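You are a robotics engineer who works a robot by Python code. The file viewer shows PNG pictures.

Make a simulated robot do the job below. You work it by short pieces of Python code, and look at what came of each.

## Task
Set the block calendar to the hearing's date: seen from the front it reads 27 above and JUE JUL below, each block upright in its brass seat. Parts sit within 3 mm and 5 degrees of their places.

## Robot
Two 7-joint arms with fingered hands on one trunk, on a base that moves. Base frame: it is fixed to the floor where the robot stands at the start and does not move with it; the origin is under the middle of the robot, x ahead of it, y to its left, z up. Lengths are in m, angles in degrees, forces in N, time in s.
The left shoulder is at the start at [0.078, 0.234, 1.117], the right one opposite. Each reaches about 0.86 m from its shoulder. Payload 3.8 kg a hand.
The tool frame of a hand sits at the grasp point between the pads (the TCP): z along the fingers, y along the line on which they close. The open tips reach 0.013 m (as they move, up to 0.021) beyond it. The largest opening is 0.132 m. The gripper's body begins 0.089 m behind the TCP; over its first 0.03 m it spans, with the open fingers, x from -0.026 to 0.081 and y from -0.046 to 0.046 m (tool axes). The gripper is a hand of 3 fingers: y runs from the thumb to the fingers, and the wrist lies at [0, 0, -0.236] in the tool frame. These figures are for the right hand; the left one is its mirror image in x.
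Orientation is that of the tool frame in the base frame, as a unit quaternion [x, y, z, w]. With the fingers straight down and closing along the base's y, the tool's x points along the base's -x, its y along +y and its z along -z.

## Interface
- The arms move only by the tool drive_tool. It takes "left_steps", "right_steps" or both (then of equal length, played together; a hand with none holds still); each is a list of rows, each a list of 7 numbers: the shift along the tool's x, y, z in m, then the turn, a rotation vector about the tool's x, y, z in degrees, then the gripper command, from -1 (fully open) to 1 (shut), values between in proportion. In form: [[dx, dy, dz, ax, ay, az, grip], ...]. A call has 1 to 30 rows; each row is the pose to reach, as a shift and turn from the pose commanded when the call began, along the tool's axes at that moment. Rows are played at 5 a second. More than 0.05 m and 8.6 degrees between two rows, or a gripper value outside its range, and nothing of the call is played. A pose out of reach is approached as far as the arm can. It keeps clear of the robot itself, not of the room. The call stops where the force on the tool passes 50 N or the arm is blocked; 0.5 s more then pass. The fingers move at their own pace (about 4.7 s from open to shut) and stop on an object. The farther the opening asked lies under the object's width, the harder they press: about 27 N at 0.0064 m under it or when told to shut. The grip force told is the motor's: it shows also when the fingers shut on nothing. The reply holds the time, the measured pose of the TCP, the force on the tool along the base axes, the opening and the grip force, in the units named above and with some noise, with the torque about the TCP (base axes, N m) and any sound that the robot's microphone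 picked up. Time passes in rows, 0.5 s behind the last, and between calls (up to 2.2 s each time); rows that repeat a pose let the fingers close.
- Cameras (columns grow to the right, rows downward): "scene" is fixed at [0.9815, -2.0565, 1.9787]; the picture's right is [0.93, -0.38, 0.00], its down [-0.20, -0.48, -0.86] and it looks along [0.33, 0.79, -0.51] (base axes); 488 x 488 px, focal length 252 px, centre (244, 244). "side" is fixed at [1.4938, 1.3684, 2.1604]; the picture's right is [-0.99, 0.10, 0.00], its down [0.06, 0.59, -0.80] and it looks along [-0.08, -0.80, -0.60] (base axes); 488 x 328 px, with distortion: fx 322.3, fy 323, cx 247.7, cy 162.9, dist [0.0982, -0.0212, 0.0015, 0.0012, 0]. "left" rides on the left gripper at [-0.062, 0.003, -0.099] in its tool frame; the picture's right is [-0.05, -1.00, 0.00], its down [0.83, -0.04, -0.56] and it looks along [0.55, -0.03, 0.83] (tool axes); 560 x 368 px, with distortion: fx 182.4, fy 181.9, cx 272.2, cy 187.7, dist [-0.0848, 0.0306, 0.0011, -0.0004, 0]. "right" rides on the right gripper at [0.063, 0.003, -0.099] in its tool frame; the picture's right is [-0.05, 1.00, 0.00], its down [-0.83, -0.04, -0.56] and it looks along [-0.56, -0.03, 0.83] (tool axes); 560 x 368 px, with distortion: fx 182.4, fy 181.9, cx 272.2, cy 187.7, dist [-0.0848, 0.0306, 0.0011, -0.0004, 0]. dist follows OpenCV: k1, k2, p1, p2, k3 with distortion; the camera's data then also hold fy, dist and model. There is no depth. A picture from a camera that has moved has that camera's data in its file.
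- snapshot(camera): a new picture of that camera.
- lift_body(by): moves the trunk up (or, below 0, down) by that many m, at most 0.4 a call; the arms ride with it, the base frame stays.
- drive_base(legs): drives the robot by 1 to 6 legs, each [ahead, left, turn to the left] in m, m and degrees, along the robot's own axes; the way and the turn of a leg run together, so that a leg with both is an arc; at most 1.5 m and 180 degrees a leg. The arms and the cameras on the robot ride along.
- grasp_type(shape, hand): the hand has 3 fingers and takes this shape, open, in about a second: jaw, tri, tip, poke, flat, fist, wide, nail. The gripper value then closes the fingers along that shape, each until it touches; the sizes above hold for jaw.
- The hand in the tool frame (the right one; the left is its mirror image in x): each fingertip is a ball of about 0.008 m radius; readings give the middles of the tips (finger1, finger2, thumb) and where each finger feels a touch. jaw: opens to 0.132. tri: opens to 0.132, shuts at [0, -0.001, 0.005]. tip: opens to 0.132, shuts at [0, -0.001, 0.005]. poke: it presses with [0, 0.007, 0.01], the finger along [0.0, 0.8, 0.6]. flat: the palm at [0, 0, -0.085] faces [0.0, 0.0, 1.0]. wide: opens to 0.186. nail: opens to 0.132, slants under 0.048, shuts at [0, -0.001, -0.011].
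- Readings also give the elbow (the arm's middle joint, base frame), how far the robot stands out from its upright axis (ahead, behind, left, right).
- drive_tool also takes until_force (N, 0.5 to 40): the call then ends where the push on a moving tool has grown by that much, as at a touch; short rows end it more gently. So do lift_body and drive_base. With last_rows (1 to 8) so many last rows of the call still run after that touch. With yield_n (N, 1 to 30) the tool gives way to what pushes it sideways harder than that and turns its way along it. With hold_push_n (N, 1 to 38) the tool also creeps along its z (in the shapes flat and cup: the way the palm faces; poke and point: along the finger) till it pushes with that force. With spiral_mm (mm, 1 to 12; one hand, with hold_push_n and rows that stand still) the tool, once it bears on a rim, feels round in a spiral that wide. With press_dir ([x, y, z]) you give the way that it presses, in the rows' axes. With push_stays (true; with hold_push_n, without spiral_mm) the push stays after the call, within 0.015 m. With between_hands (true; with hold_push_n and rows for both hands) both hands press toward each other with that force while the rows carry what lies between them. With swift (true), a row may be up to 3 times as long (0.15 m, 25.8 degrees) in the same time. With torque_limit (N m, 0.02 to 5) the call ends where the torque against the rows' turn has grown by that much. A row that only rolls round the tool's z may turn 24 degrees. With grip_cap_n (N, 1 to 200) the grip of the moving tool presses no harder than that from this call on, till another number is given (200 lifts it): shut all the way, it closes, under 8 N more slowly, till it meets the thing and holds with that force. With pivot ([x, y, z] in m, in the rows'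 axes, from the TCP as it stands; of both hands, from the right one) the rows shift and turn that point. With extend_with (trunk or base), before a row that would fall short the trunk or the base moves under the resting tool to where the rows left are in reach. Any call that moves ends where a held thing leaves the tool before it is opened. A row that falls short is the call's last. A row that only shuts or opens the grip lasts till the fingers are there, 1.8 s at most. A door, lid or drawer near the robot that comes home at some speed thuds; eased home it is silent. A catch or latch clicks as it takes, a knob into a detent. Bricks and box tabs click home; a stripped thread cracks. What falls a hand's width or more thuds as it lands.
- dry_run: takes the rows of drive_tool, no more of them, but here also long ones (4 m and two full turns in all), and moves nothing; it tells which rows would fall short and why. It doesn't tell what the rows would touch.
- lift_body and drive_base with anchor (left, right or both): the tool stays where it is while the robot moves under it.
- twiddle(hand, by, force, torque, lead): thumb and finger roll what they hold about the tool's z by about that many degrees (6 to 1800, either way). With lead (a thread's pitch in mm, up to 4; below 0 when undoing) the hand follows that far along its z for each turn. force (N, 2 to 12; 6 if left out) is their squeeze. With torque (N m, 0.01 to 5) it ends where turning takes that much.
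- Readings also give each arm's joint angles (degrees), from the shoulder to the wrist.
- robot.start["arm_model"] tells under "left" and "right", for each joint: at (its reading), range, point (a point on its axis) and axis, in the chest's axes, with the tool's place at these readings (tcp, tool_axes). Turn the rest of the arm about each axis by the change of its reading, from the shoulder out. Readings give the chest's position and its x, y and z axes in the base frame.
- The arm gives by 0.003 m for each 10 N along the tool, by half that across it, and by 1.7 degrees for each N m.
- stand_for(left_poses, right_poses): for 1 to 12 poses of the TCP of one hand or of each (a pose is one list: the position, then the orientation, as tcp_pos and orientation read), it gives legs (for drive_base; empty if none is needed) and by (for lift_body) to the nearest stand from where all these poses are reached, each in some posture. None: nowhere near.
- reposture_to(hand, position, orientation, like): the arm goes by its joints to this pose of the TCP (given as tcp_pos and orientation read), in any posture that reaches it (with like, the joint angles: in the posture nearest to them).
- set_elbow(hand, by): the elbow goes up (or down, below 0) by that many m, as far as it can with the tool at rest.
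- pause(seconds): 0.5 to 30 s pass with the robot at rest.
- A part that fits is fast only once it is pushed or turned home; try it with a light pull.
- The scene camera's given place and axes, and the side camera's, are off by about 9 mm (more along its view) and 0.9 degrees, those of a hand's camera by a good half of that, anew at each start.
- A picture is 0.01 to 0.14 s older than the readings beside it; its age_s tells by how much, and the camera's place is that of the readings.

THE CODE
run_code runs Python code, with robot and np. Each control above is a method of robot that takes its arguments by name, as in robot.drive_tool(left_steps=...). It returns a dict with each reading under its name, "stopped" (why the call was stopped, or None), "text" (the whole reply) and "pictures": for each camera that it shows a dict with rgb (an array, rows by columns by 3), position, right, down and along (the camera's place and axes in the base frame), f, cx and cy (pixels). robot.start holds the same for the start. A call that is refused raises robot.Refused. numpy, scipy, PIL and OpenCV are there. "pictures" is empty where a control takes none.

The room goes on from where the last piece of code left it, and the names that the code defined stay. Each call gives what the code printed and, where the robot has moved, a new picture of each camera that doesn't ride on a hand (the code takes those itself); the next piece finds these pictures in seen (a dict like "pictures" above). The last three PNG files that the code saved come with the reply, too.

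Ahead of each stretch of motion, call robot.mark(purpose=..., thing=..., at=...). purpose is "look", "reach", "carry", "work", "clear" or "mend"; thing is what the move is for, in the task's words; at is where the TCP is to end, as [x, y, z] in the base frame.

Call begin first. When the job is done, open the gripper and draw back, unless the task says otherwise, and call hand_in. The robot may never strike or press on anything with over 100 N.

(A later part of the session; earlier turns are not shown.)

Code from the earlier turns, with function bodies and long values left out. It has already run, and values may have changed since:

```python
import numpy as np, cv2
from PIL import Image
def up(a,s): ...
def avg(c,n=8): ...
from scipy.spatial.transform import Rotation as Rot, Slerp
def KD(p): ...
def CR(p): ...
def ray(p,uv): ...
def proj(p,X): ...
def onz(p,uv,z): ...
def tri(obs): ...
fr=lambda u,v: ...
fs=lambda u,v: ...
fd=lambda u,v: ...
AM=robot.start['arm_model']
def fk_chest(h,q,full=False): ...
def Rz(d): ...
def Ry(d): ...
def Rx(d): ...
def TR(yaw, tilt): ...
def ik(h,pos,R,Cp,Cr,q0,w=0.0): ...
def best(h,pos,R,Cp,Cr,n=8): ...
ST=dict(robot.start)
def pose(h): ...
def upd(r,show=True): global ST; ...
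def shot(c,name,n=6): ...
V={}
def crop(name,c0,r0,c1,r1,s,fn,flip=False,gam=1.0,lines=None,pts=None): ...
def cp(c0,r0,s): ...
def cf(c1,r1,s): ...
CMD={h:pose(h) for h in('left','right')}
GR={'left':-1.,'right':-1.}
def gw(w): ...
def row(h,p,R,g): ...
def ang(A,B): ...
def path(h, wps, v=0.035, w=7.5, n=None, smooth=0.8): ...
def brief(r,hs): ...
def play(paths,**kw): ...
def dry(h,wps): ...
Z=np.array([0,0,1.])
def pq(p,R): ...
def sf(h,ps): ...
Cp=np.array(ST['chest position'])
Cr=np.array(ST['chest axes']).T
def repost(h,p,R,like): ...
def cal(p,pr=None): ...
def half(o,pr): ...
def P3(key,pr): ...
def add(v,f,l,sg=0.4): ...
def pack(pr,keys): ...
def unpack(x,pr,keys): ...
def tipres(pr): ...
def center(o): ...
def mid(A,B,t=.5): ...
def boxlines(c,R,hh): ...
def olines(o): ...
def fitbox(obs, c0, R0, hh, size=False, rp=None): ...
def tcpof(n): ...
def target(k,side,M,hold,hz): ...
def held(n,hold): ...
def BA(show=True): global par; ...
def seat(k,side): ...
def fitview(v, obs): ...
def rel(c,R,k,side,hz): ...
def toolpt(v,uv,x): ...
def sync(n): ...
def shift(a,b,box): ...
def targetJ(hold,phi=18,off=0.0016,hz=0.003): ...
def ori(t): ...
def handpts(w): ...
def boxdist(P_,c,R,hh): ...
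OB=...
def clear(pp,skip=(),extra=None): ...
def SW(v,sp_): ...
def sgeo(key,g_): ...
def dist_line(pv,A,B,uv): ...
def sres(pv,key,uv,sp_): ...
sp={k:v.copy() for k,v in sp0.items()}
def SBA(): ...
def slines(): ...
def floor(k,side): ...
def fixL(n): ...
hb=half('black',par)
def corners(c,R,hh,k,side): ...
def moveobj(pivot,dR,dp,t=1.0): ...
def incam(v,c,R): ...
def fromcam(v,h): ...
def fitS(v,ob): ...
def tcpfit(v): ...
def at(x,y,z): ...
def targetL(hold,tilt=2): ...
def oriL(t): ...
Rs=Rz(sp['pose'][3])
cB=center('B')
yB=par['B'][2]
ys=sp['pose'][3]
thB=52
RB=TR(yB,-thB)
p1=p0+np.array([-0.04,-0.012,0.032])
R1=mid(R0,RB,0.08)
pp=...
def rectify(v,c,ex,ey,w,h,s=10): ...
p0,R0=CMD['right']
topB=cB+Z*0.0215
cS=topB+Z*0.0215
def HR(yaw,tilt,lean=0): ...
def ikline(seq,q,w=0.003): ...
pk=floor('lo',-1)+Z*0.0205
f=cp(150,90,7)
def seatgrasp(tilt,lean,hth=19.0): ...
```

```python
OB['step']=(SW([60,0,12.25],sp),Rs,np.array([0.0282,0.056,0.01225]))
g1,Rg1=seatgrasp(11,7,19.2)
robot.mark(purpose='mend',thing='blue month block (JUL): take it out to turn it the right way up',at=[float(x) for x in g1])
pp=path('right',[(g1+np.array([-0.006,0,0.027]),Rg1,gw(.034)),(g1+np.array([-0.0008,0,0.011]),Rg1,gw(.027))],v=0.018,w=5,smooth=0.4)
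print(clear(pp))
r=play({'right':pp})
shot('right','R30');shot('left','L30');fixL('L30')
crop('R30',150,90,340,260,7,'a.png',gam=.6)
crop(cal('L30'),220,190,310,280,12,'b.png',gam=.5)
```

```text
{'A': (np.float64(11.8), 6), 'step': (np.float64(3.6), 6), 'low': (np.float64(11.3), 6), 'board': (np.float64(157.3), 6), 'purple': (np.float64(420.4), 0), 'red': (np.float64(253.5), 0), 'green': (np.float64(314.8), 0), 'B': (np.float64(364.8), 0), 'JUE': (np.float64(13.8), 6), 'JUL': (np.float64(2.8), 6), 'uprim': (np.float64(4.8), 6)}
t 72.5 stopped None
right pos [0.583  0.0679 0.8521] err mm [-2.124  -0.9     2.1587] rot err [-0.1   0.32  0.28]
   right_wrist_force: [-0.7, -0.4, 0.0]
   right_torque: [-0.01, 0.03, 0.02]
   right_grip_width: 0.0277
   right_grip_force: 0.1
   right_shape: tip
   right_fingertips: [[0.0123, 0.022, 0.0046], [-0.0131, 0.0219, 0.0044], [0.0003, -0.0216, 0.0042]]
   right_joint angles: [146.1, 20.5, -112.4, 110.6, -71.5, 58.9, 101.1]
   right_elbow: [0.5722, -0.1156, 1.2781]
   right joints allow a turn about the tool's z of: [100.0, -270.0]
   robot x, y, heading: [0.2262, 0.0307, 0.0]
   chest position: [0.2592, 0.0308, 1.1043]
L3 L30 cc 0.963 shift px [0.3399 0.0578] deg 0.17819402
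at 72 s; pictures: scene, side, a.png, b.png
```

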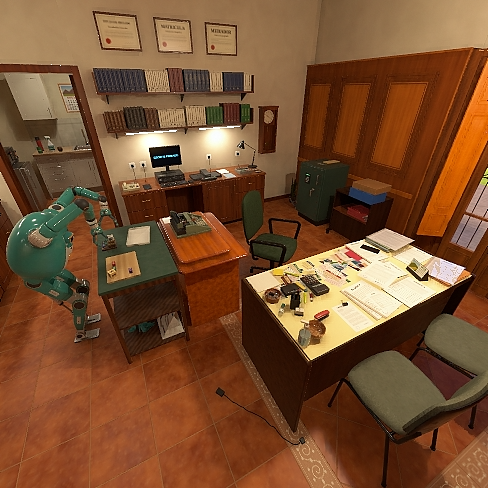

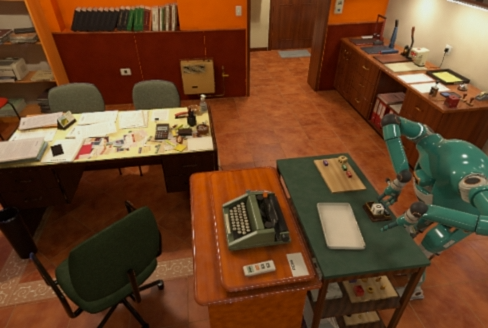

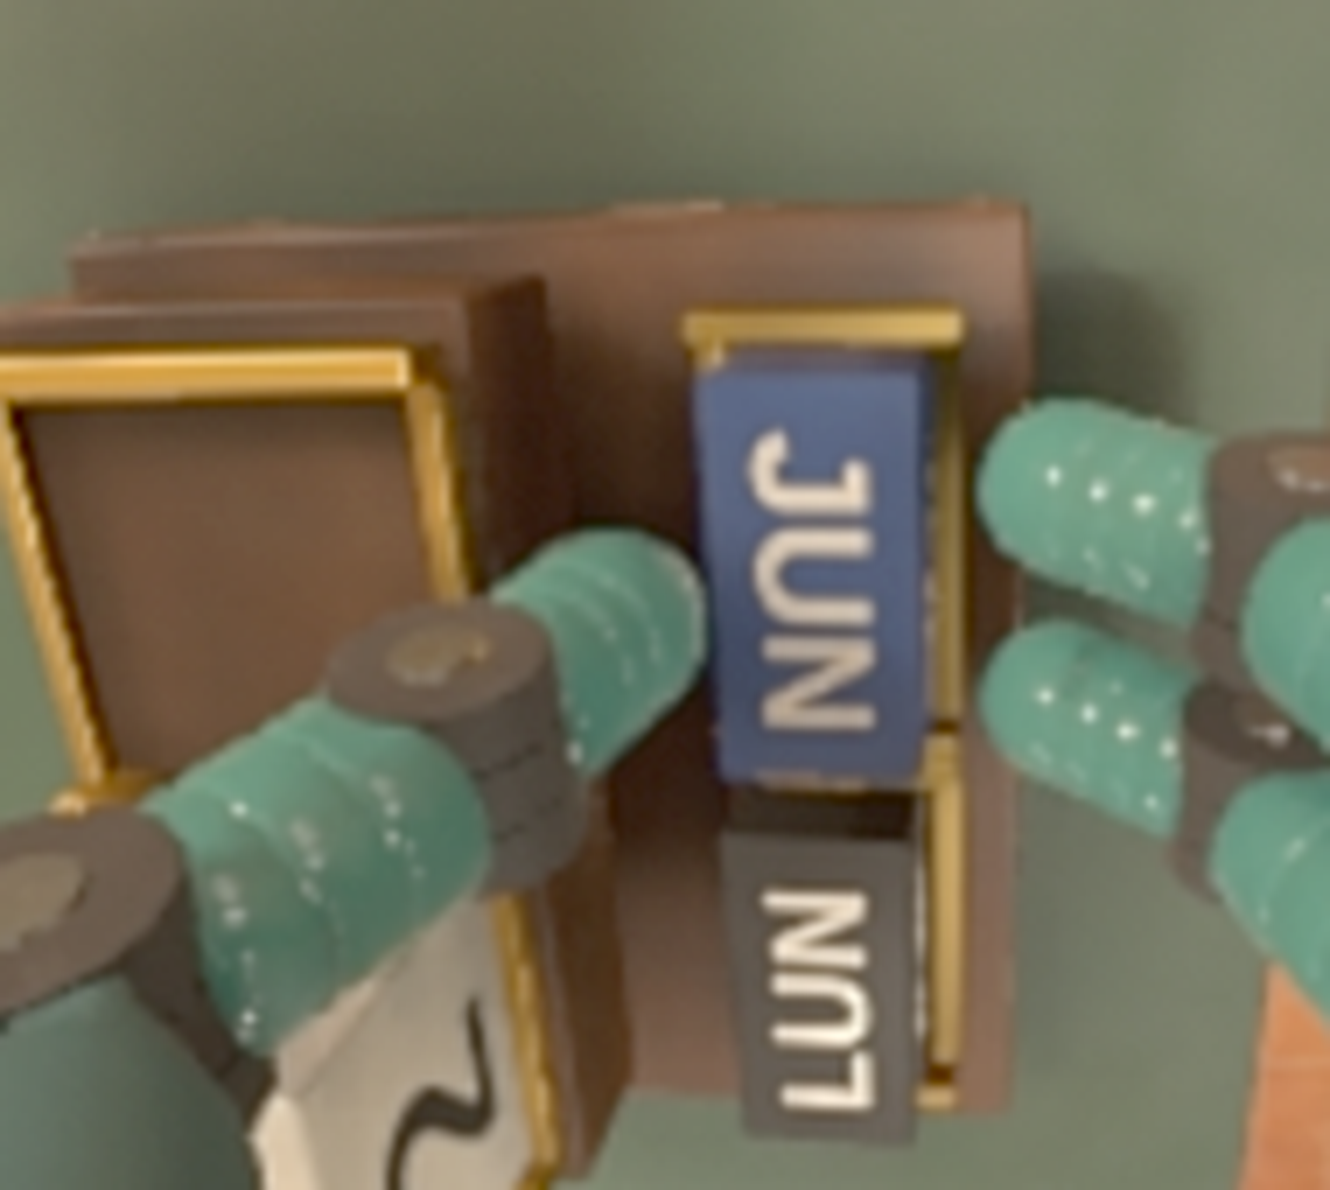

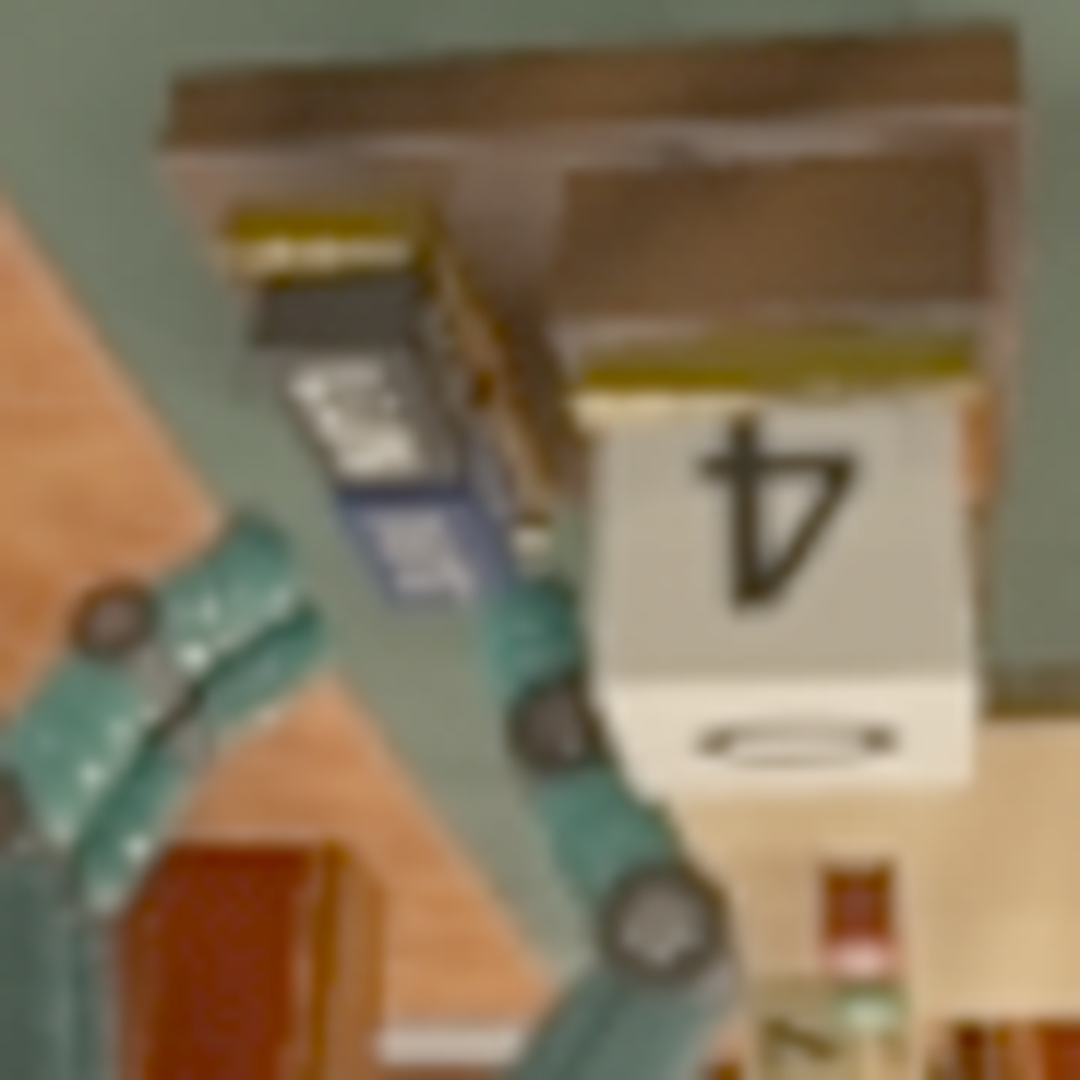

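```python
fitS('R30',[(k,f(*u)) for k,u in[(('end','lo',1,-1),(683,329)),(('end','lo',-1,-1),(962,326))]*2+[(('end','lo',-1,1),(953,1096)),(('end','lo',-1,0),(960,762)),(('fb','lo',-1),(947,830)),(('fb','lo',-1),(943,1040)),(('side','up',-1),(10,372)),(('end','up',-1,-1),(409,369))]])
t,Rt=tcpfit('R30'); e=Rs.T@(t-g1)*1000; print('off mm',e,'reading',Rs.T@(pose('right')[0]-g1)*1000)
print([(Rs.T@(t+Rt@x-floor('lo',-1))*1000).round(1) for x in V['R30']['tips']])
c,R=fitbox([('R30',k,f(*u)) for k,u in[((1,-1,1),(693,375)),((-1,-1,1),(922,370)),((1,1,1),(722,778)),((-1,1,1),(921,783))]],floor('lo',-1)+Z*0.0106,Rs,hb,rp=.3);corners(c,R,hb,'lo',-1)
c2,R2=fitbox([('R30',k,f(*u)) for k,u in[((1,-1,1),(722,833)),((-1,-1,1),(915,838)),((1,1,1),(744,1134)),((-1,1,1),(914,1143))]],floor('lo',1)+Z*0.0106,Rs,hb,rp=.3);corners(c2,R2,hb,'lo',1)
```

```text
R30 [-0.008  -0.1069  0.3721  0.0026  0.0581 -0.1474] res px [ 0.2 -0.1 -0.2 -0.1  0.2 -0.1 -0.2 -0.1  0.2  0.  -0.3 -0.1 -0.   0.3  0.6 -0.1 -0.2]
off mm [-3.8775 -0.5555 12.8507] reading [-2.9805 -0.6902 13.1587]
[array([-26. , -13.3,  29.3]), array([-26.1,  11.7,  24.6]), array([17.2, -0.2, 32.2])]
shift mm [-0.8853 -0.7974  2.8082] turn [-0.0337 -0.0486 -0.0207] res [ 0.24 -0.36 -0.43  0.15  0.18  0.    0.04  0.23 -0.04 -0.06 -0.03]
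    (1, 1, -1) [ 9.67 20.7   2.81]
    (1, -1, -1) [  9.65 -22.18   2.84]
    (-1, 1, -1) [-11.51  20.7    2.79]
    (-1, -1, -1) [-11.53 -22.18   2.82]
    turn [-0.05 -0.04 -0.02] (pitch,roll,yaw)
shift mm [ 0.222  -2.7088  1.5895] turn [ 0.016  -0.0518 -0.0619] res [-0.06 -0.18 -0.19  0.17  0.12 -0.16  0.16  0.17  0.02 -0.07 -0.08]
    (1, 1, -1) [10.65 18.71  1.61]
    (1, -1, -1) [ 10.61 -24.17   1.6 ]
    (-1, 1, -1) [-10.53  18.74   1.59]
    (-1, -1, -1) [-10.58 -24.14   1.58]
    turn [-0.05  0.01 -0.06] (pitch,roll,yaw)
at 72 s; pictures: none, as the robot has not moved
```

```python
p0,R0=CMD['right']; g0=GR['right']
pp=[(p0+Rs@np.array(v)*1e-3,R0,g0) for v in[(1.5,.4,-1.5),(2,.5,-4.5),(2,.5,-8),(2,.5,-10.8),(2,.5,-12.7)]]
r=play({'right':pp},until_force=3)
if not r['stopped']:
    p0,R0=CMD['right']; p1=p0+Rs@np.array([0.001,0,0])
    r=play({'right':[(p1,R0,gw(.022)),(p1,R0,gw(.013)),(p1,R0,gw(.013))]},grip_cap_n=9)
shot('right','R31');shot('left','L31');fixL('L31')
crop('R31',150,90,340,260,7,'a.png',gam=.6)
crop(cal('L31'),220,190,310,280,12,'b.png',gam=.5)
```

```text
t 73.7 stopped None
right pos [0.5849 0.0686 0.8386] err mm [-2.1835 -0.8407  1.3587] rot err [-0.1   0.32  0.28]
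   right_wrist_force: [-1.1, -0.1, 0.0]
   right_torque: [-0.01, -0.02, 0.03]
   right_grip_width: 0.0277
   right_grip_force: 0.1
   right_shape: tip
   right_fingertips: [[0.0123, 0.022, 0.0046], [-0.0131, 0.0219, 0.0044], [0.0, -0.0232, 0.005]]
   right_joint angles: [144.8, 19.4, -113.4, 109.7, -72.9, 58.0, 101.6]
   right_elbow: [0.5762, -0.1084, 1.2668]
   right joints allow a turn about the tool's z of: [100.0, -270.0]
   robot x, y, heading: [0.2262, 0.0307, 0.0]
   chest position: [0.2592, 0.0307, 1.1042]
t 75.2 stopped None
right pos [0.5872 0.0692 0.8387] err mm [-0.8809 -0.3117  1.4587] rot err [-0.1   0.32  0.28]
   right_wrist_force: [0.3, 0.0, -0.5]
   right_mean force: [-0.17, 0.0, -0.07]
   right_torque: [-0.03, 0.01, -0.01]
   right_grip_width: 0.0211
   right_grip_force: 9.4
   right_shape: tip
   right_fingertips: [[0.0122, 0.0179, 0.0047], [-0.0126, 0.018, 0.0048], [0.0002, -0.0174, 0.0034]]
   right_touch: [[0.0115, 0.0115, 0.005], [-0.0119, 0.0118, 0.005], [-0.0009, -0.0099, 0.003]]
   right_joint angles: [144.7, 19.3, -113.4, 109.4, -72.9, 58.0, 101.4]
   right_elbow: [0.5782, -0.1085, 1.2662]
   right joints allow a turn about the tool's z of: [100.0, -270.0]
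   robot x, y, heading: [0.2262, 0.0307, 0.0]
   chest position: [0.2592, 0.0307, 1.1043]
L3 L31 cc 0.952 shift px [0.4018 0.0311] deg 0.25832152
at 75 s; pictures: scene, side, a.png, b.png
```

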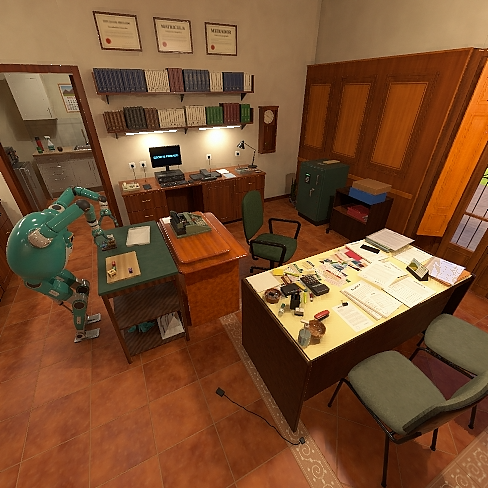

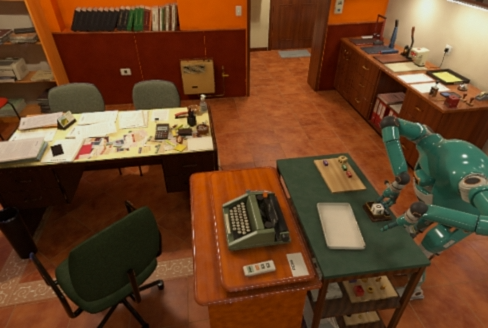

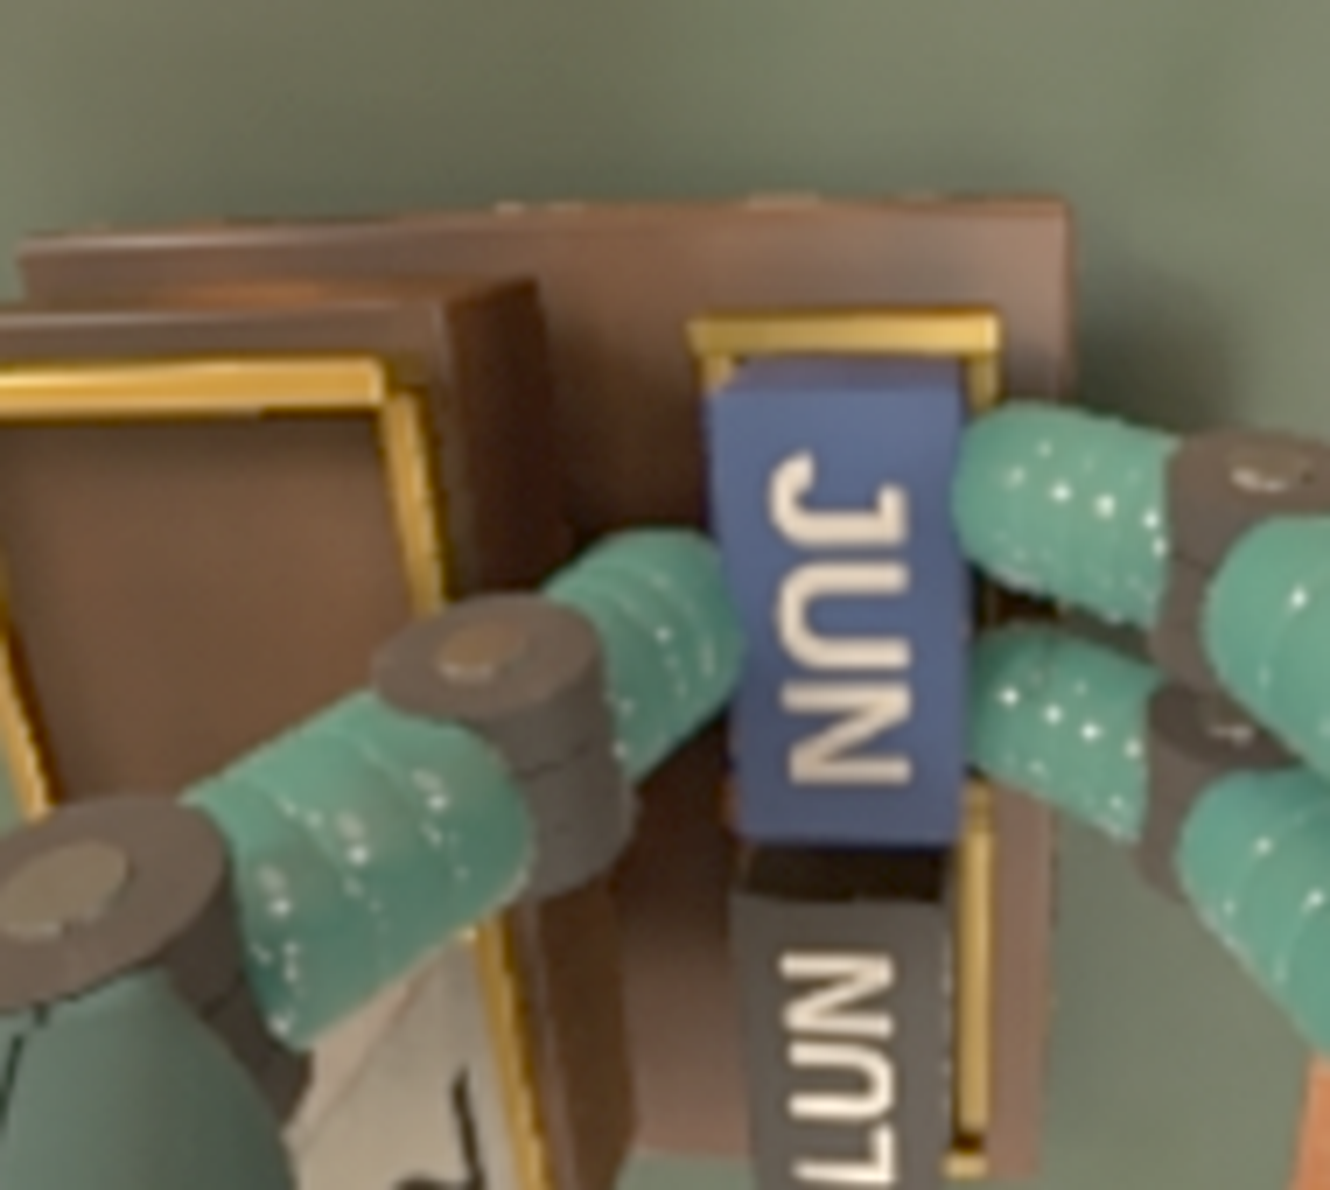

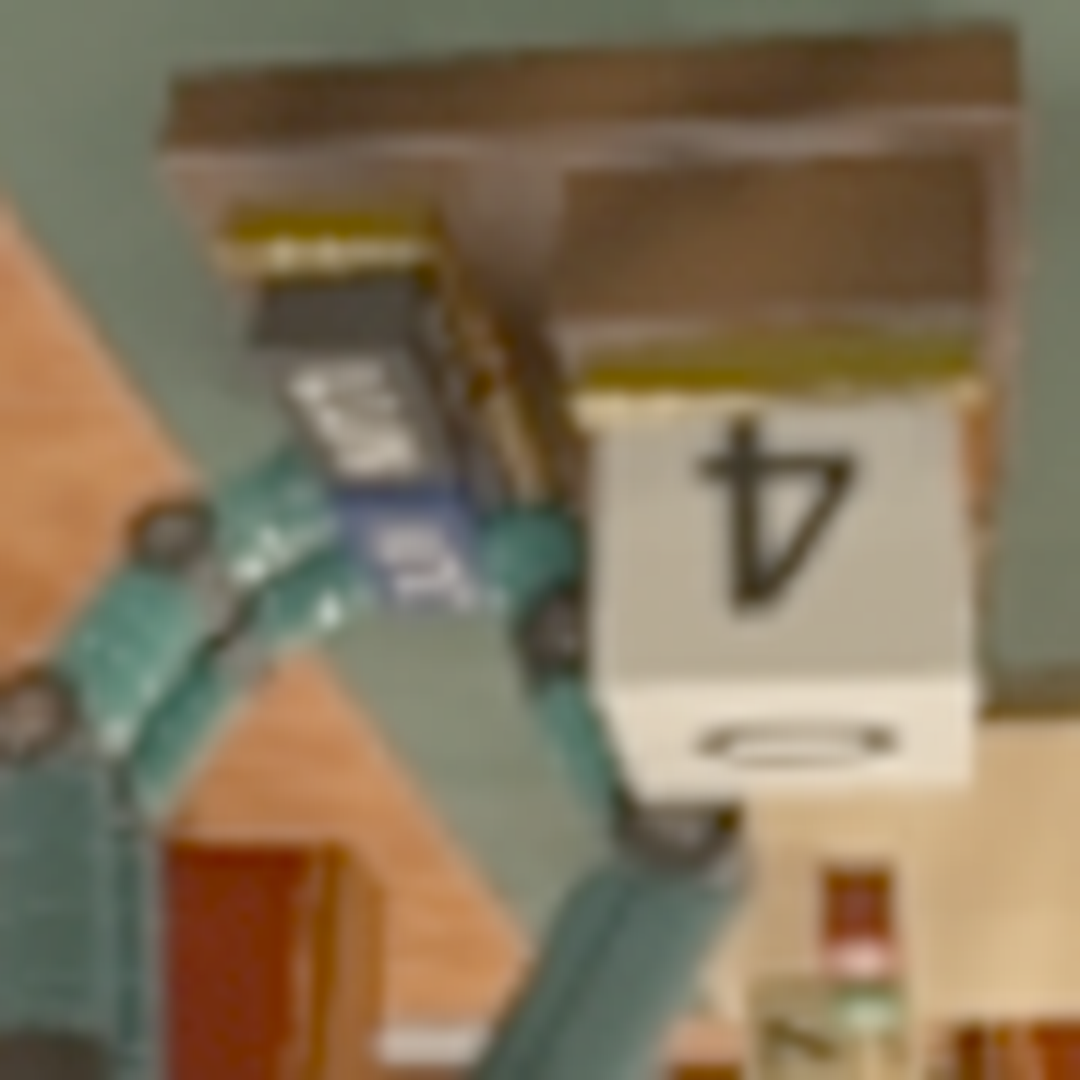

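```python
fitS('R31',[(k,f(*u)) for k,u in[(('end','lo',1,-1),(690,337)),(('end','lo',-1,-1),(999,334))]*2+[(('end','lo',-1,1),(985,1165)),(('fb','lo',-1),(978,880)),(('fb','lo',-1),(974,1110)),(('side','up',-1),(10,391)),(('end','up',-1,-1),(381,381))]])
hb2=hb*1.01
c,R=fitbox([('R31',k,f(*u)) for k,u in[((1,-1,1),(707,393)),((-1,-1,1),(963,388)),((1,1,1),(737,838)),((-1,1,1),(961,842))]],floor('lo',-1)+Z*0.0106,Rs,hb2,rp=.5);corners(c,R,hb2,'lo',-1)
t,Rt=tcpfit('R31'); h1=(Rt.T@(c-t),Rt.T@R)
print('tips in bar frame',[(h1[1].T@(x-h1[0])*1000).round(1) for x in V['R31']['tips']])
sync('R31'); p0,R0=CMD['right']
OB.pop('JUL')
def plan(yaw,t2=13):
    Rb=Rz(yaw-90)@Rx(90); Rr=Rb@h1[1].T; pr=cS-Rr@h1[0]
    wps=[(p0+np.array([-0.001,0,0.022]),R0),(p0+np.array([0.01,-0.05,0.05]),mid(R0,Rr,.12)),(pr+np.array([0,0.05,0.035]),mid(R0,Rr,.92)),(pr+0.012*Z,Rr)]
    pp=path('right',wps,smooth=0.4,v=0.034)
    Rb2=Rb@Rx(90)   # frame of the bar as it is to lie: not yet turned
    g2,Rg2=seatgrasp(-t2,6,19.0); Rfin=Rs@Rx(180); hh=(Rg2.T@(floor('lo',-1)+Z*0.0107-g2),Rg2.T@Rfin)
    R2=Rb@hh[1].T; p2=cS-R2@hh[0]
    return pp,(pr,Rr),(p2,R2)
for yaw in(62,72,82):
    pp,(pr,Rr),(p2,R2)=plan(yaw)
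    seq=[(x[0],x[1]) for x in pp]+[(pr+(p2-pr)*s,mid(Rr,R2,s)) for s in np.linspace(0,1,20)]
    o=ikline(seq,np.array(ST['right_joint angles']))
    print(yaw,len(pp),pr,p2,ang(Rr,R2))
    for i in(len(pp)-1,len(pp)+9,len(pp)+14,len(pp)+19): q,e=o[i]; print('   ',q.round(),round(e,2),'elbow',Cp+Cr@fk_chest('right',q,True)[2][3],'wrist',Cp+Cr@fk_chest('right',q,True)[2][5])
    print(robot.dry_run(right_steps=[row('right',x[0],x[1],0) for x in seq[1::2]+[seq[-1]]])['text'].split('\n')[0])
```

```text
R31 [ 1.5449  0.5858  0.5703 -0.0117  0.0646  0.0116] res px [ 0.3 -0.1 -0.  -0.1  0.3 -0.1 -0.  -0.1 -0.1  0.  -0.1 -0.   0.1 -0.   0.3]
shift mm [-1.1029 -0.1588  1.5927] turn [-0.0992 -0.2109  0.0785] res [ 0.12 -0.34 -0.27  0.1   0.4  -0.12 -0.21  0.38 -0.08 -0.17  0.06]
    (1, 1, -1) [ 9.59 21.57  1.49]
    (1, -1, -1) [  9.65 -21.74   1.58]
    (-1, 1, -1) [-11.8   21.54   1.42]
    (-1, -1, -1) [-11.74 -21.77   1.5 ]
    turn [-0.2  -0.11  0.08] (pitch,roll,yaw)
tips in bar frame [array([-16.6, -12. ,   3.9]), array([-16.8,  12.3,  -1. ]), array([18.3,  0.9,  6.7])]
62 17 [ 0.6608 -0.3879  0.8814] [ 0.6682 -0.371   0.8812] 155.98466072722593
    [ 113.  107. -147.   93.   38.   68.  -58.] 0.0 elbow [ 0.3625 -0.5167  1.1787] wrist [ 0.529  -0.579   0.9383]
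    [109. 107. -96. 117. -84.  66.  61.] 0.0 elbow [ 0.3719 -0.5107  1.1962] wrist [ 0.6315 -0.3861  1.1153]
    [ 114.   79. -101.  109.  -95.  102.   79.] 0.0 elbow [ 0.5152 -0.4413  1.1817] wrist [ 0.7087 -0.2417  1.0715]
    [ 119.   46. -131.   88.  -86.  115.   81.] 0.0 elbow [ 0.6122 -0.2967  1.1574] wrist [ 0.7539 -0.1571  0.9341]
every row is in reach
72 17 [ 0.6621 -0.3884  0.8814] [ 0.6665 -0.3704  0.8812] 155.98466072722593
    [ 110.   99. -147.   83.   35.   80.  -56.] 0.0 elbow [ 0.4034 -0.5076  1.1722] wrist [ 0.5655 -0.5994  0.9383]
    [ 127.  107. -115.  116.  -82.   64.   49.] 0.0 elbow [ 0.3718 -0.5091  1.2017] wrist [ 0.6329 -0.3916  1.1153]
    [ 128.   78. -120.  115.  -96.   92.   75.] 0.0 elbow [ 0.5119 -0.4303  1.2202] wrist [ 0.6839 -0.2361  1.0715]
    [ 119.   48. -129.   98.  -94.  115.   83.] 0.0 elbow [ 0.6083 -0.3064  1.1627] wrist [ 0.7138 -0.1449  0.9341]
every row is in reach
82 17 [ 0.6635 -0.3886  0.8814] [ 0.6647 -0.3701  0.8812] 155.98466072722593
    [  99.   94. -134.   73.   29.   89.  -52.] 0.0 elbow [ 0.4274 -0.5024  1.1518] wrist [ 0.605  -0.6132  0.9383]
    [ 128.  107. -117.  115.  -80.   64.   37.] 0.0 elbow [ 0.372  -0.5089  1.2022] wrist [ 0.6353 -0.3969  1.1153]
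    [ 129.   80. -121.  121. -102.   90.   70.] 0.0 elbow [ 0.5009 -0.4385  1.2235] wrist [ 0.6585 -0.2348  1.0715]
    [ 120.   50. -130.  107. -102.  115.   84.] 0.0 elbow [ 0.6048 -0.314   1.1677] wrist [ 0.6721 -0.1399  0.9341]
every row is in reach
at 75 s; pictures: scene, side
```

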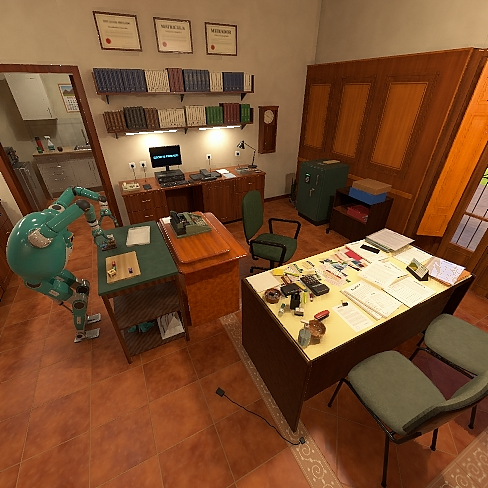

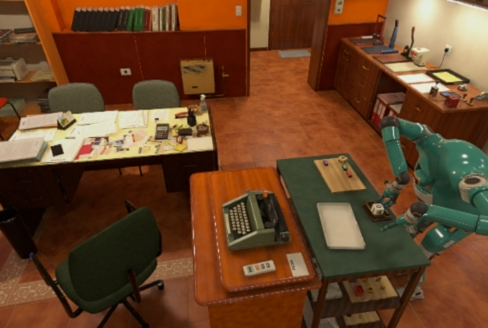

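```python
OB['table']=(np.array([0.78,-0.02,0.793]),Rs,np.array([0.245,0.47,0.01]))
yawS=68
Rb=Rz(yawS-90)@Rx(90); Rr=Rb@h1[1].T; pr=cS-Rr@h1[0]
wps=[(p0+np.array([-0.001,0,0.024]),R0),(p0+np.array([0.01,-0.05,0.055]),mid(R0,Rr,.12)),(pr+np.array([0,0.05,0.04]),mid(R0,Rr,.9)),(pr+0.012*Z,Rr)]
pp=path('right',wps,smooth=0.3,v=0.03,w=7)
pp=[(p0+0.002*Z,R0,GR['right'])]+pp
ex=[[*(h1[0]+h1[1]@[a_,s,b_]),0.001] for s in(-.0217,0,.0217) for a_ in(-.0107,.0107) for b_ in(-.0107,.0107)]+[[0.081,y_,-0.089,0.002] for y_ in(-.046,0,.046)]
cl=clear(pp[3:],extra=ex);print({k:(float(v[0]),v[1]) for k,v in cl.items()}); print(np.array([x[0] for x in pp[:6]])-p0)
t=robot.dry_run(right_steps=[row('right',*x) for x in pp])['text'];print(t)
if t.startswith('every') and min(cl[k][0] for k in('B','green','red','board','table'))>8:
    robot.mark(purpose='mend',thing='blue month block (JUL): stand it on end to grip it anew',at=[float(x) for x in pr])
    r=play({'right':pp})
    shot('right','R32')
    shift('R31','R32',(255,150,285,205))
    crop(cal('R32'),0,0,560,368,2,'r.png',lines=olines('B')+olines('green')+olines('red')+boxlines(*held('R32',h1),hb2),gam=.7)
    crop('R32',200,50,350,225,6,'a.png',gam=.7)
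```

```text
{'A': (43.3, 0), 'step': (25.3, 0), 'low': (39.5, 0), 'board': (36.8, 15), 'purple': (101.1, 16), 'red': (46.0, 9), 'green': (45.3, 15), 'B': (10.8, 16), 'JUE': (43.8, 0), 'uprim': (24.7, 0), 'table': (24.6, 16)}
[[ 0.      0.      0.002 ]
 [-0.0003 -0.0001  0.0074]
 [ 0.0004 -0.006   0.0262]
 [ 0.0055 -0.0296  0.0423]
 [ 0.0109 -0.0554  0.0547]
 [ 0.0161 -0.0843  0.0577]]
every row is in reach
right fingertips at the last pose, as now bent (base frame): [[0.645, -0.377, 0.879], [0.647, -0.373, 0.903], [0.676, -0.394, 0.892]]
t 79.7 stopped None
right pos [ 0.6608 -0.3886  0.8929] err mm [-0.7446 -0.3594 -0.5365] rot err [ 0.11 -0.39 -0.46]
   right_wrist_force: [-0.4, 0.0, -0.2]
   right_torque: [-0.02, 0.03, -0.03]
   right_grip_width: 0.0201
   right_grip_force: 8.8
   right_shape: tip
   right_fingertips: [[0.0122, 0.0179, 0.0047], [-0.012, 0.0181, 0.0039], [0.0002, -0.0174, 0.0034]]
   right_touch: [[0.0118, 0.0119, 0.006], [-0.0108, 0.0128, 0.0052], [-0.0003, -0.0104, 0.0031]]
   right_joint angles: [89.3, 104.9, -121.4, 88.1, 32.9, 73.0, -54.4]
   right_elbow: [0.3702, -0.5162, 1.1678]
   right joints allow a turn about the tool's z of: [230.0, -120.0]
   robot x, y, heading: [0.2262, 0.0307, 0.0]
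   chest position: [0.2586, 0.0306, 1.1061]
R31 R32 cc 0.857 shift px [-0.071  -0.1024] deg -0.48642358
at 80 s; pictures: scene, side, r.png, a.png
```

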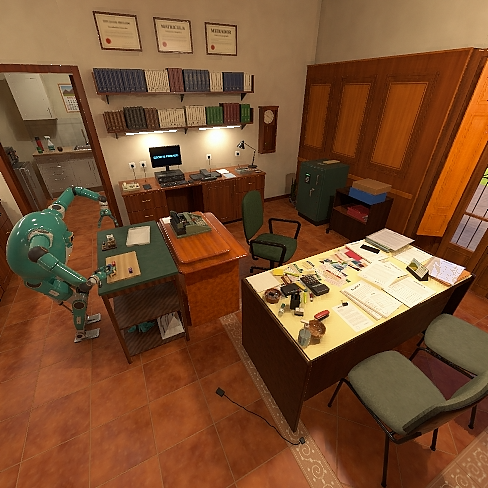

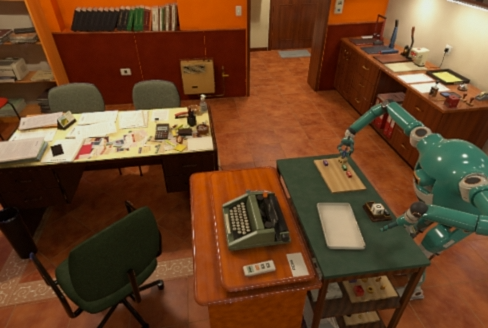

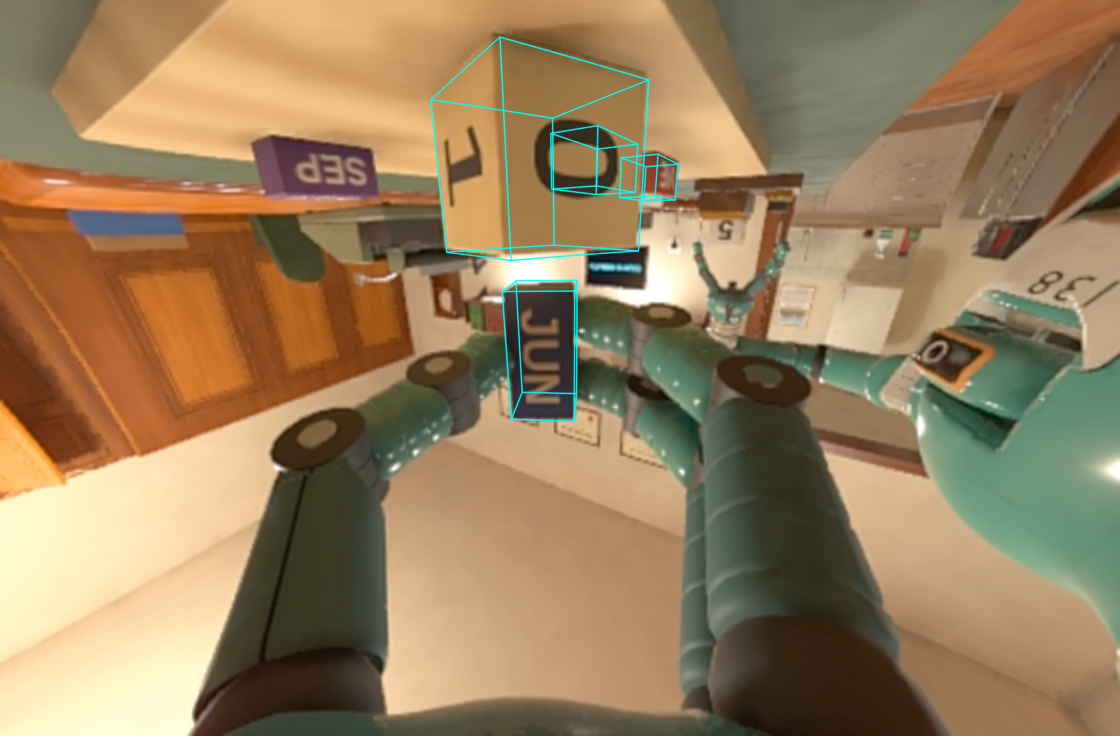

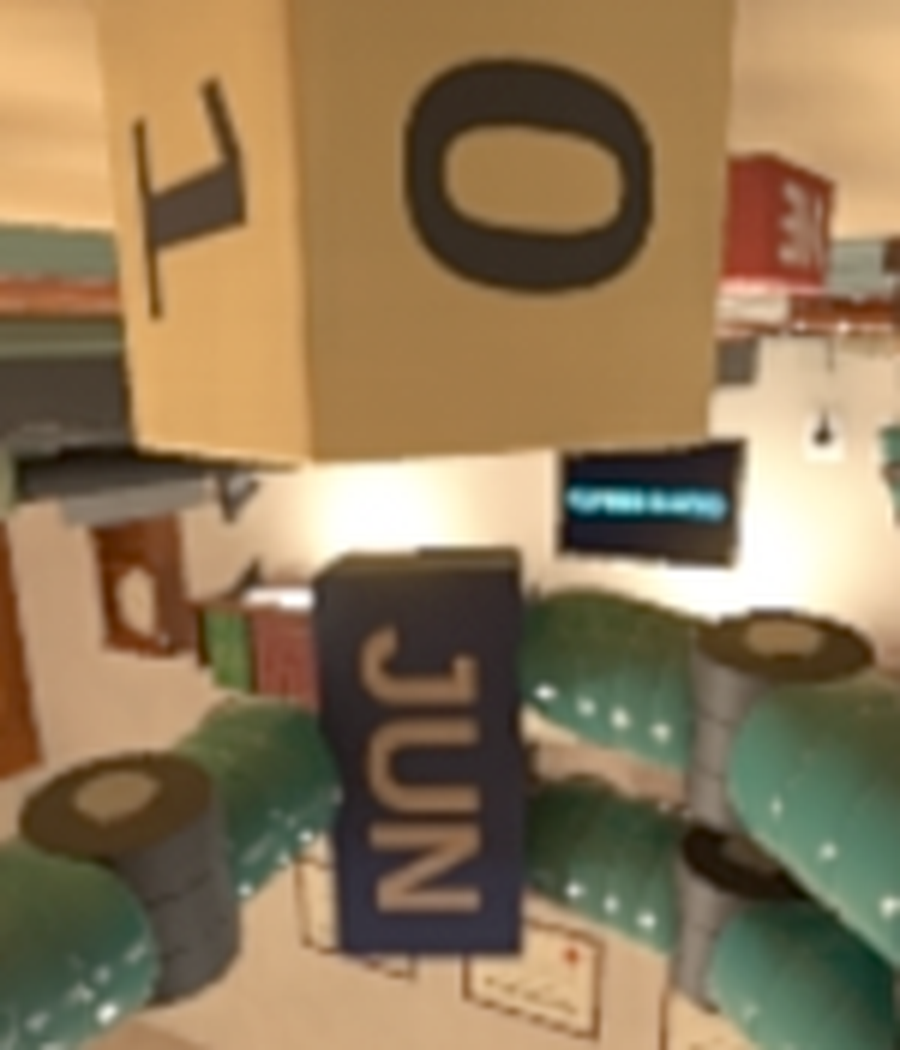

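```python
c,R=held('R32',h1); print((c-cS)*1000,Rot.from_matrix(R@Rb.T).as_rotvec(degrees=True))
pp=[moveobj(c,Rb@R.T,-Z*z*1e-3,t) for t,z in[(.4,2),(.8,5),(1,7.5),(1,9.3),(1,10.5),(1,11.4),(1,12.1),(1,12.8),(1,13.5),(1,14.2)]]
r=play({'right':pp},until_force=2.5)
shot('right','R33'); c,R=held('R33',h1); print((c-cS)*1000)
crop('R33',200,50,350,225,6,'a.png',gam=.7)
if (c-cS)[2]<0.002:
    sync('R33'); p0,R0=CMD['right']
    r=play({'right':[(p0,R0,gw(.04))]})
    shot('right','R34'); crop('R34',200,50,350,225,6,'b.png',gam=.7); shift('R33','R34',(255,150,285,205))
```

```text
[-1.2119  0.5054 10.8912] [-0.0777 -0.4057 -0.4146]
t 82.2 stopped stopped in row 10 (right hand): the force on the tool changed by as much as was asked; the commanded pose now lies on the row's line, as far along as the tool got
right pos [ 0.6589 -0.3878  0.8797] err mm [-2.7211  0.4528  0.4659] rot err [ 0.12 -0.24 -0.38]
   right_wrist_force: [1.1, 0.5, 1.8]
   right_torque: [-0.03, 0.03, -0.02]
   right_grip_width: 0.0201
   right_grip_force: 9.7
   right_shape: tip
   right_fingertips: [[0.0122, 0.0179, 0.0047], [-0.012, 0.0181, 0.0039], [0.0002, -0.0174, 0.0034]]
   right_touch: [[0.0117, 0.0114, 0.0063], [-0.011, 0.0124, 0.0046], [0.0011, -0.0101, 0.0033]]
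   right_joint angles: [87.7, 102.9, -121.7, 86.6, 33.9, 74.1, -55.5]
   right_elbow: [0.3805, -0.5186, 1.158]
   right joints allow a turn about the tool's z of: [230.0, -120.0]
   robot x, y, heading: [0.2262, 0.0307, 0.0]
   chest position: [0.2586, 0.0307, 1.1061]
   stopped in row 10 (right hand): the force on the tool changed by as much as was asked; the commanded pose now lies on the row's line, as far along as the tool got
[-3.3499 -0.9484  0.1757]
t 83.5 stopped None
right pos [ 0.6589 -0.3879  0.8794] err mm [ 0.35    0.5971 -1.2457] rot err [0.01 0.04 0.  ]
   right_wrist_force: [0.4, -0.4, -0.4]
   right_mean force: [0.12, -0.24, 0.58]
   right_torque: [-0.02, 0.01, 0.0]
   right_grip_width: 0.0398
   right_grip_force: 0.2
   right_shape: tip
   right_fingertips: [[0.012, 0.0284, 0.0066], [-0.0123, 0.0262, 0.0047], [0.0002, -0.0296, 0.0044]]
   right_joint angles: [87.7, 102.9, -121.7, 86.6, 33.9, 74.1, -55.6]
   right_elbow: [0.3805, -0.5186, 1.158]
   right joints allow a turn about the tool's z of: [230.0, -120.0]
   robot x, y, heading: [0.2262, 0.0307, 0.0]
   chest position: [0.2586, 0.0306, 1.1061]
R33 R34 cc 0.976 shift px [ 0.0609 -0.0036] deg 0.049677044
at 83 s; pictures: scene, side, a.png, b.png
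```

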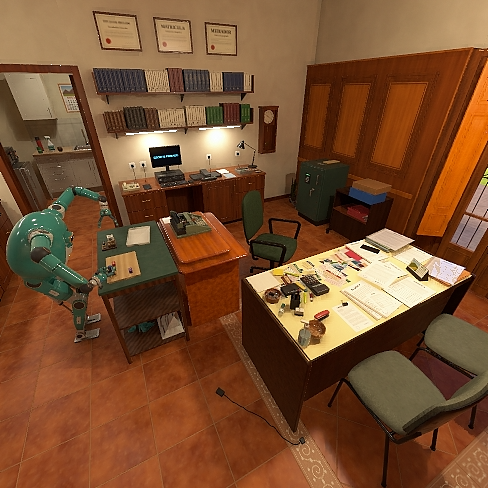

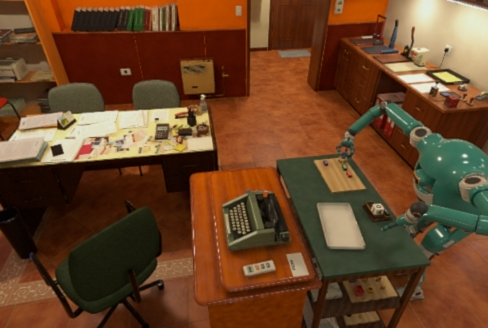

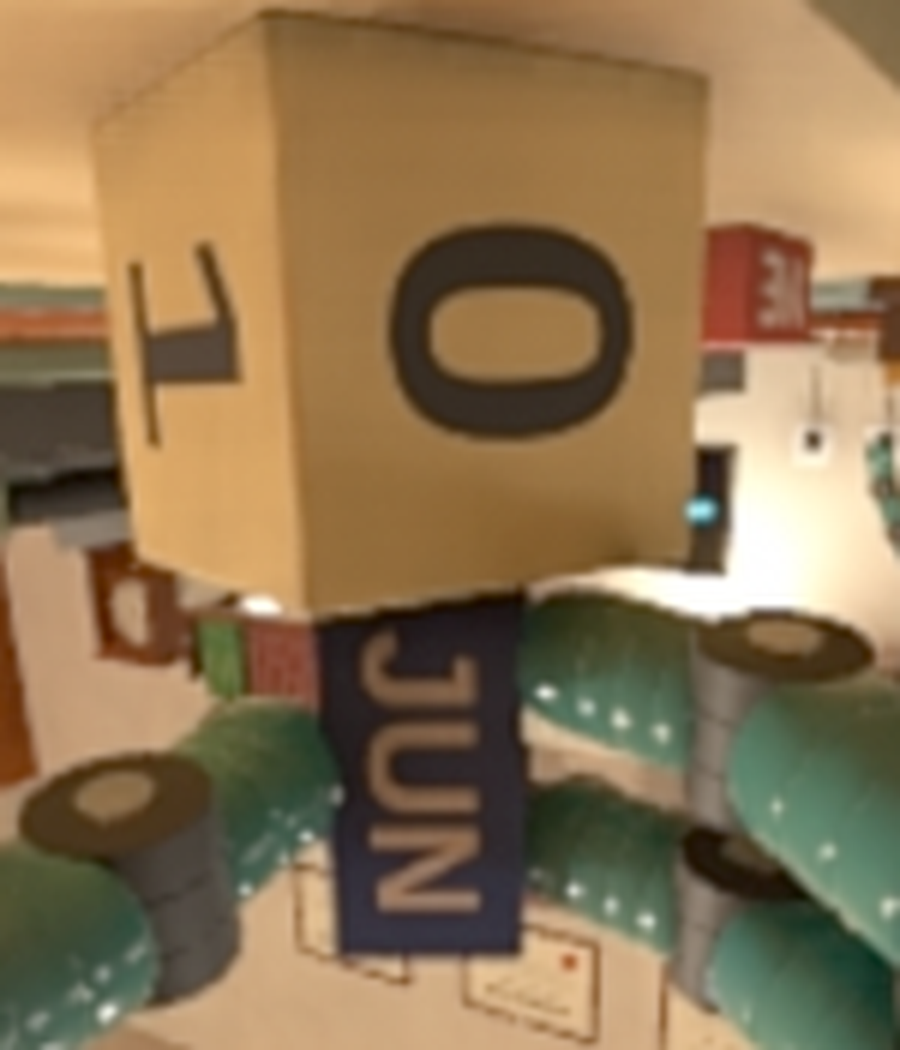

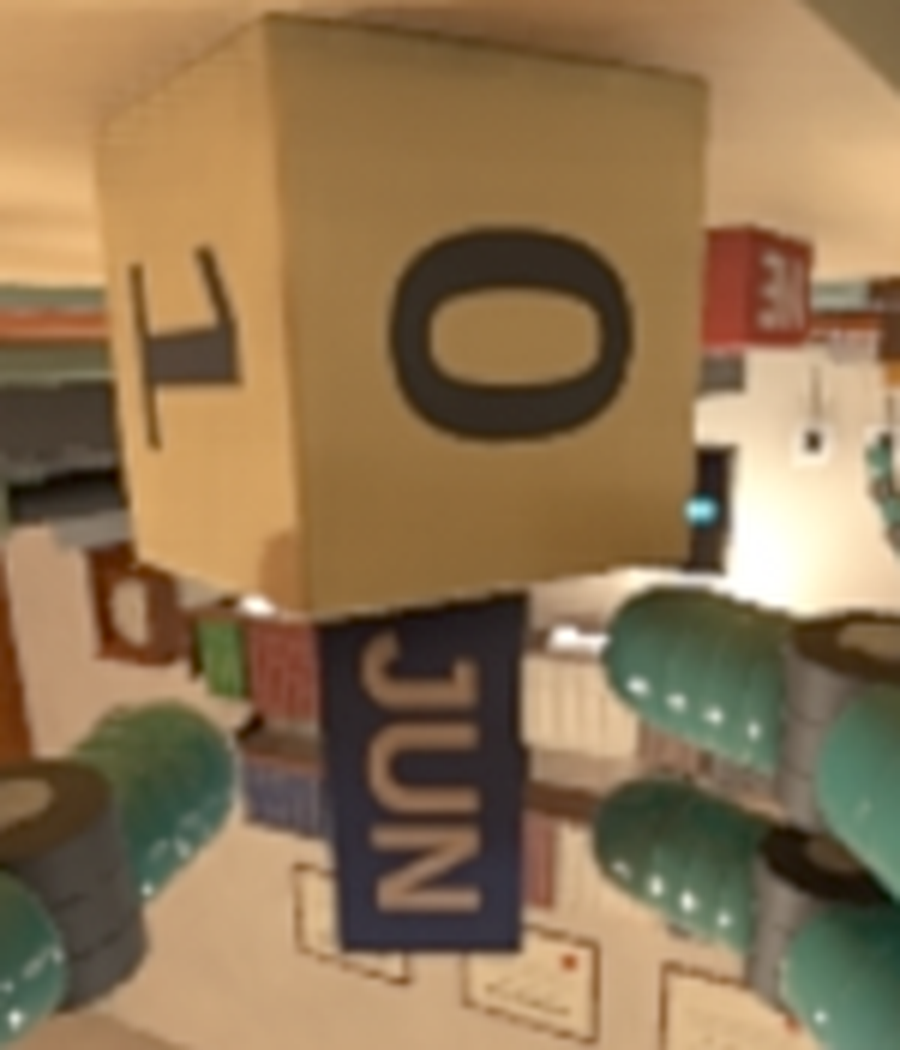

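```python
cS2,Rb2=held('R34',h1); cS2=cS2+(CMD['right'][0]-tcpof('R34')[0]); cS2[2]=cS[2]-0.0005
Rb2=Rz(np.degrees(np.arctan2(Rb2[1,0],Rb2[0,0])))@Rx(90)
g2,Rg2=seatgrasp(-13,7,18.8); Rfin=Rs@Rx(180); hh=(Rg2.T@(floor('lo',-1)+Z*0.0107-g2),Rg2.T@Rfin)
R2=Rb2@hh[1].T; p2=cS2-R2@hh[0]+0.002*Z
p0,R0=CMD['right']
wps=[(p0+(p2-p0)*s+Z*0.012*np.sin(np.pi*s)**.5+Z*0.002*s,mid(R0,R2,s),gw(.055 if s<.9 else .04)) for s in(.1,.3,.5,.7,.88)]+[(p2+0.002*Z,R2,gw(.04))]
pp=path('right',wps,w=7.5,smooth=0.5)
OB['bar']=(cS2,Rb2,hb2)
cl=clear(pp,extra=[[0.081,y_,-0.089,0.002] for y_ in(-.046,0,.046)]);print(len(pp),{k:(float(v[0]),v[1]) for k,v in cl.items()})
t=robot.dry_run(right_steps=[row('right',*x) for x in pp])['text'];print(t)
if t.startswith('every'):
    robot.mark(purpose='mend',thing='blue month block (JUL): grip it from its other side',at=[float(x) for x in p2])
    r=play({'right':pp})
    shot('right','R35')
    crop(cal('R35'),0,0,560,368,2,'r.png',lines=olines('B')+boxlines(cS2,Rb2,hb2),gam=.7)
    crop('R35',200,100,350,275,6,'a.png',gam=.7)
```

```text
23 {'A': (356.2, 22), 'step': (299.9, 22), 'low': (309.4, 22), 'board': (38.9, 0), 'purple': (64.2, 22), 'red': (45.9, 22), 'green': (42.2, 22), 'B': (0.4, 0), 'JUE': (361.9, 22), 'uprim': (303.3, 22), 'table': (15.8, 0), 'bar': (7.8, 22)}
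every row is in reach
right fingertips at the last pose, as now bent (base frame): [[0.635, -0.372, 0.894], [0.638, -0.366, 0.871], [0.692, -0.382, 0.884]]
t 88.5 stopped None
right pos [ 0.6645 -0.3711  0.8855] err mm [0.5647 0.168  0.8235] rot err [-0.15 -0.13  0.1 ]
   right_wrist_force: [0.2, 1.1, -0.1]
   right_torque: [-0.01, 0.0, 0.01]
   right_grip_width: 0.0398
   right_grip_force: 0.1
   right_shape: tip
   right_fingertips: [[0.0119, 0.0279, 0.0048], [-0.0123, 0.0262, 0.0047], [-0.0003, -0.0271, 0.0039]]
   right_joint angles: [119.5, 48.3, -129.7, 96.2, -91.6, 115.4, 82.8]
   right_elbow: [0.6053, -0.3078, 1.1645]
   right joints allow a turn about the tool's z of: [90.0, -250.0]
   robot x, y, heading: [0.2262, 0.0307, 0.0]
   chest position: [0.2586, 0.0292, 1.1049]
at 88 s; pictures: scene, side, r.png, a.png
```

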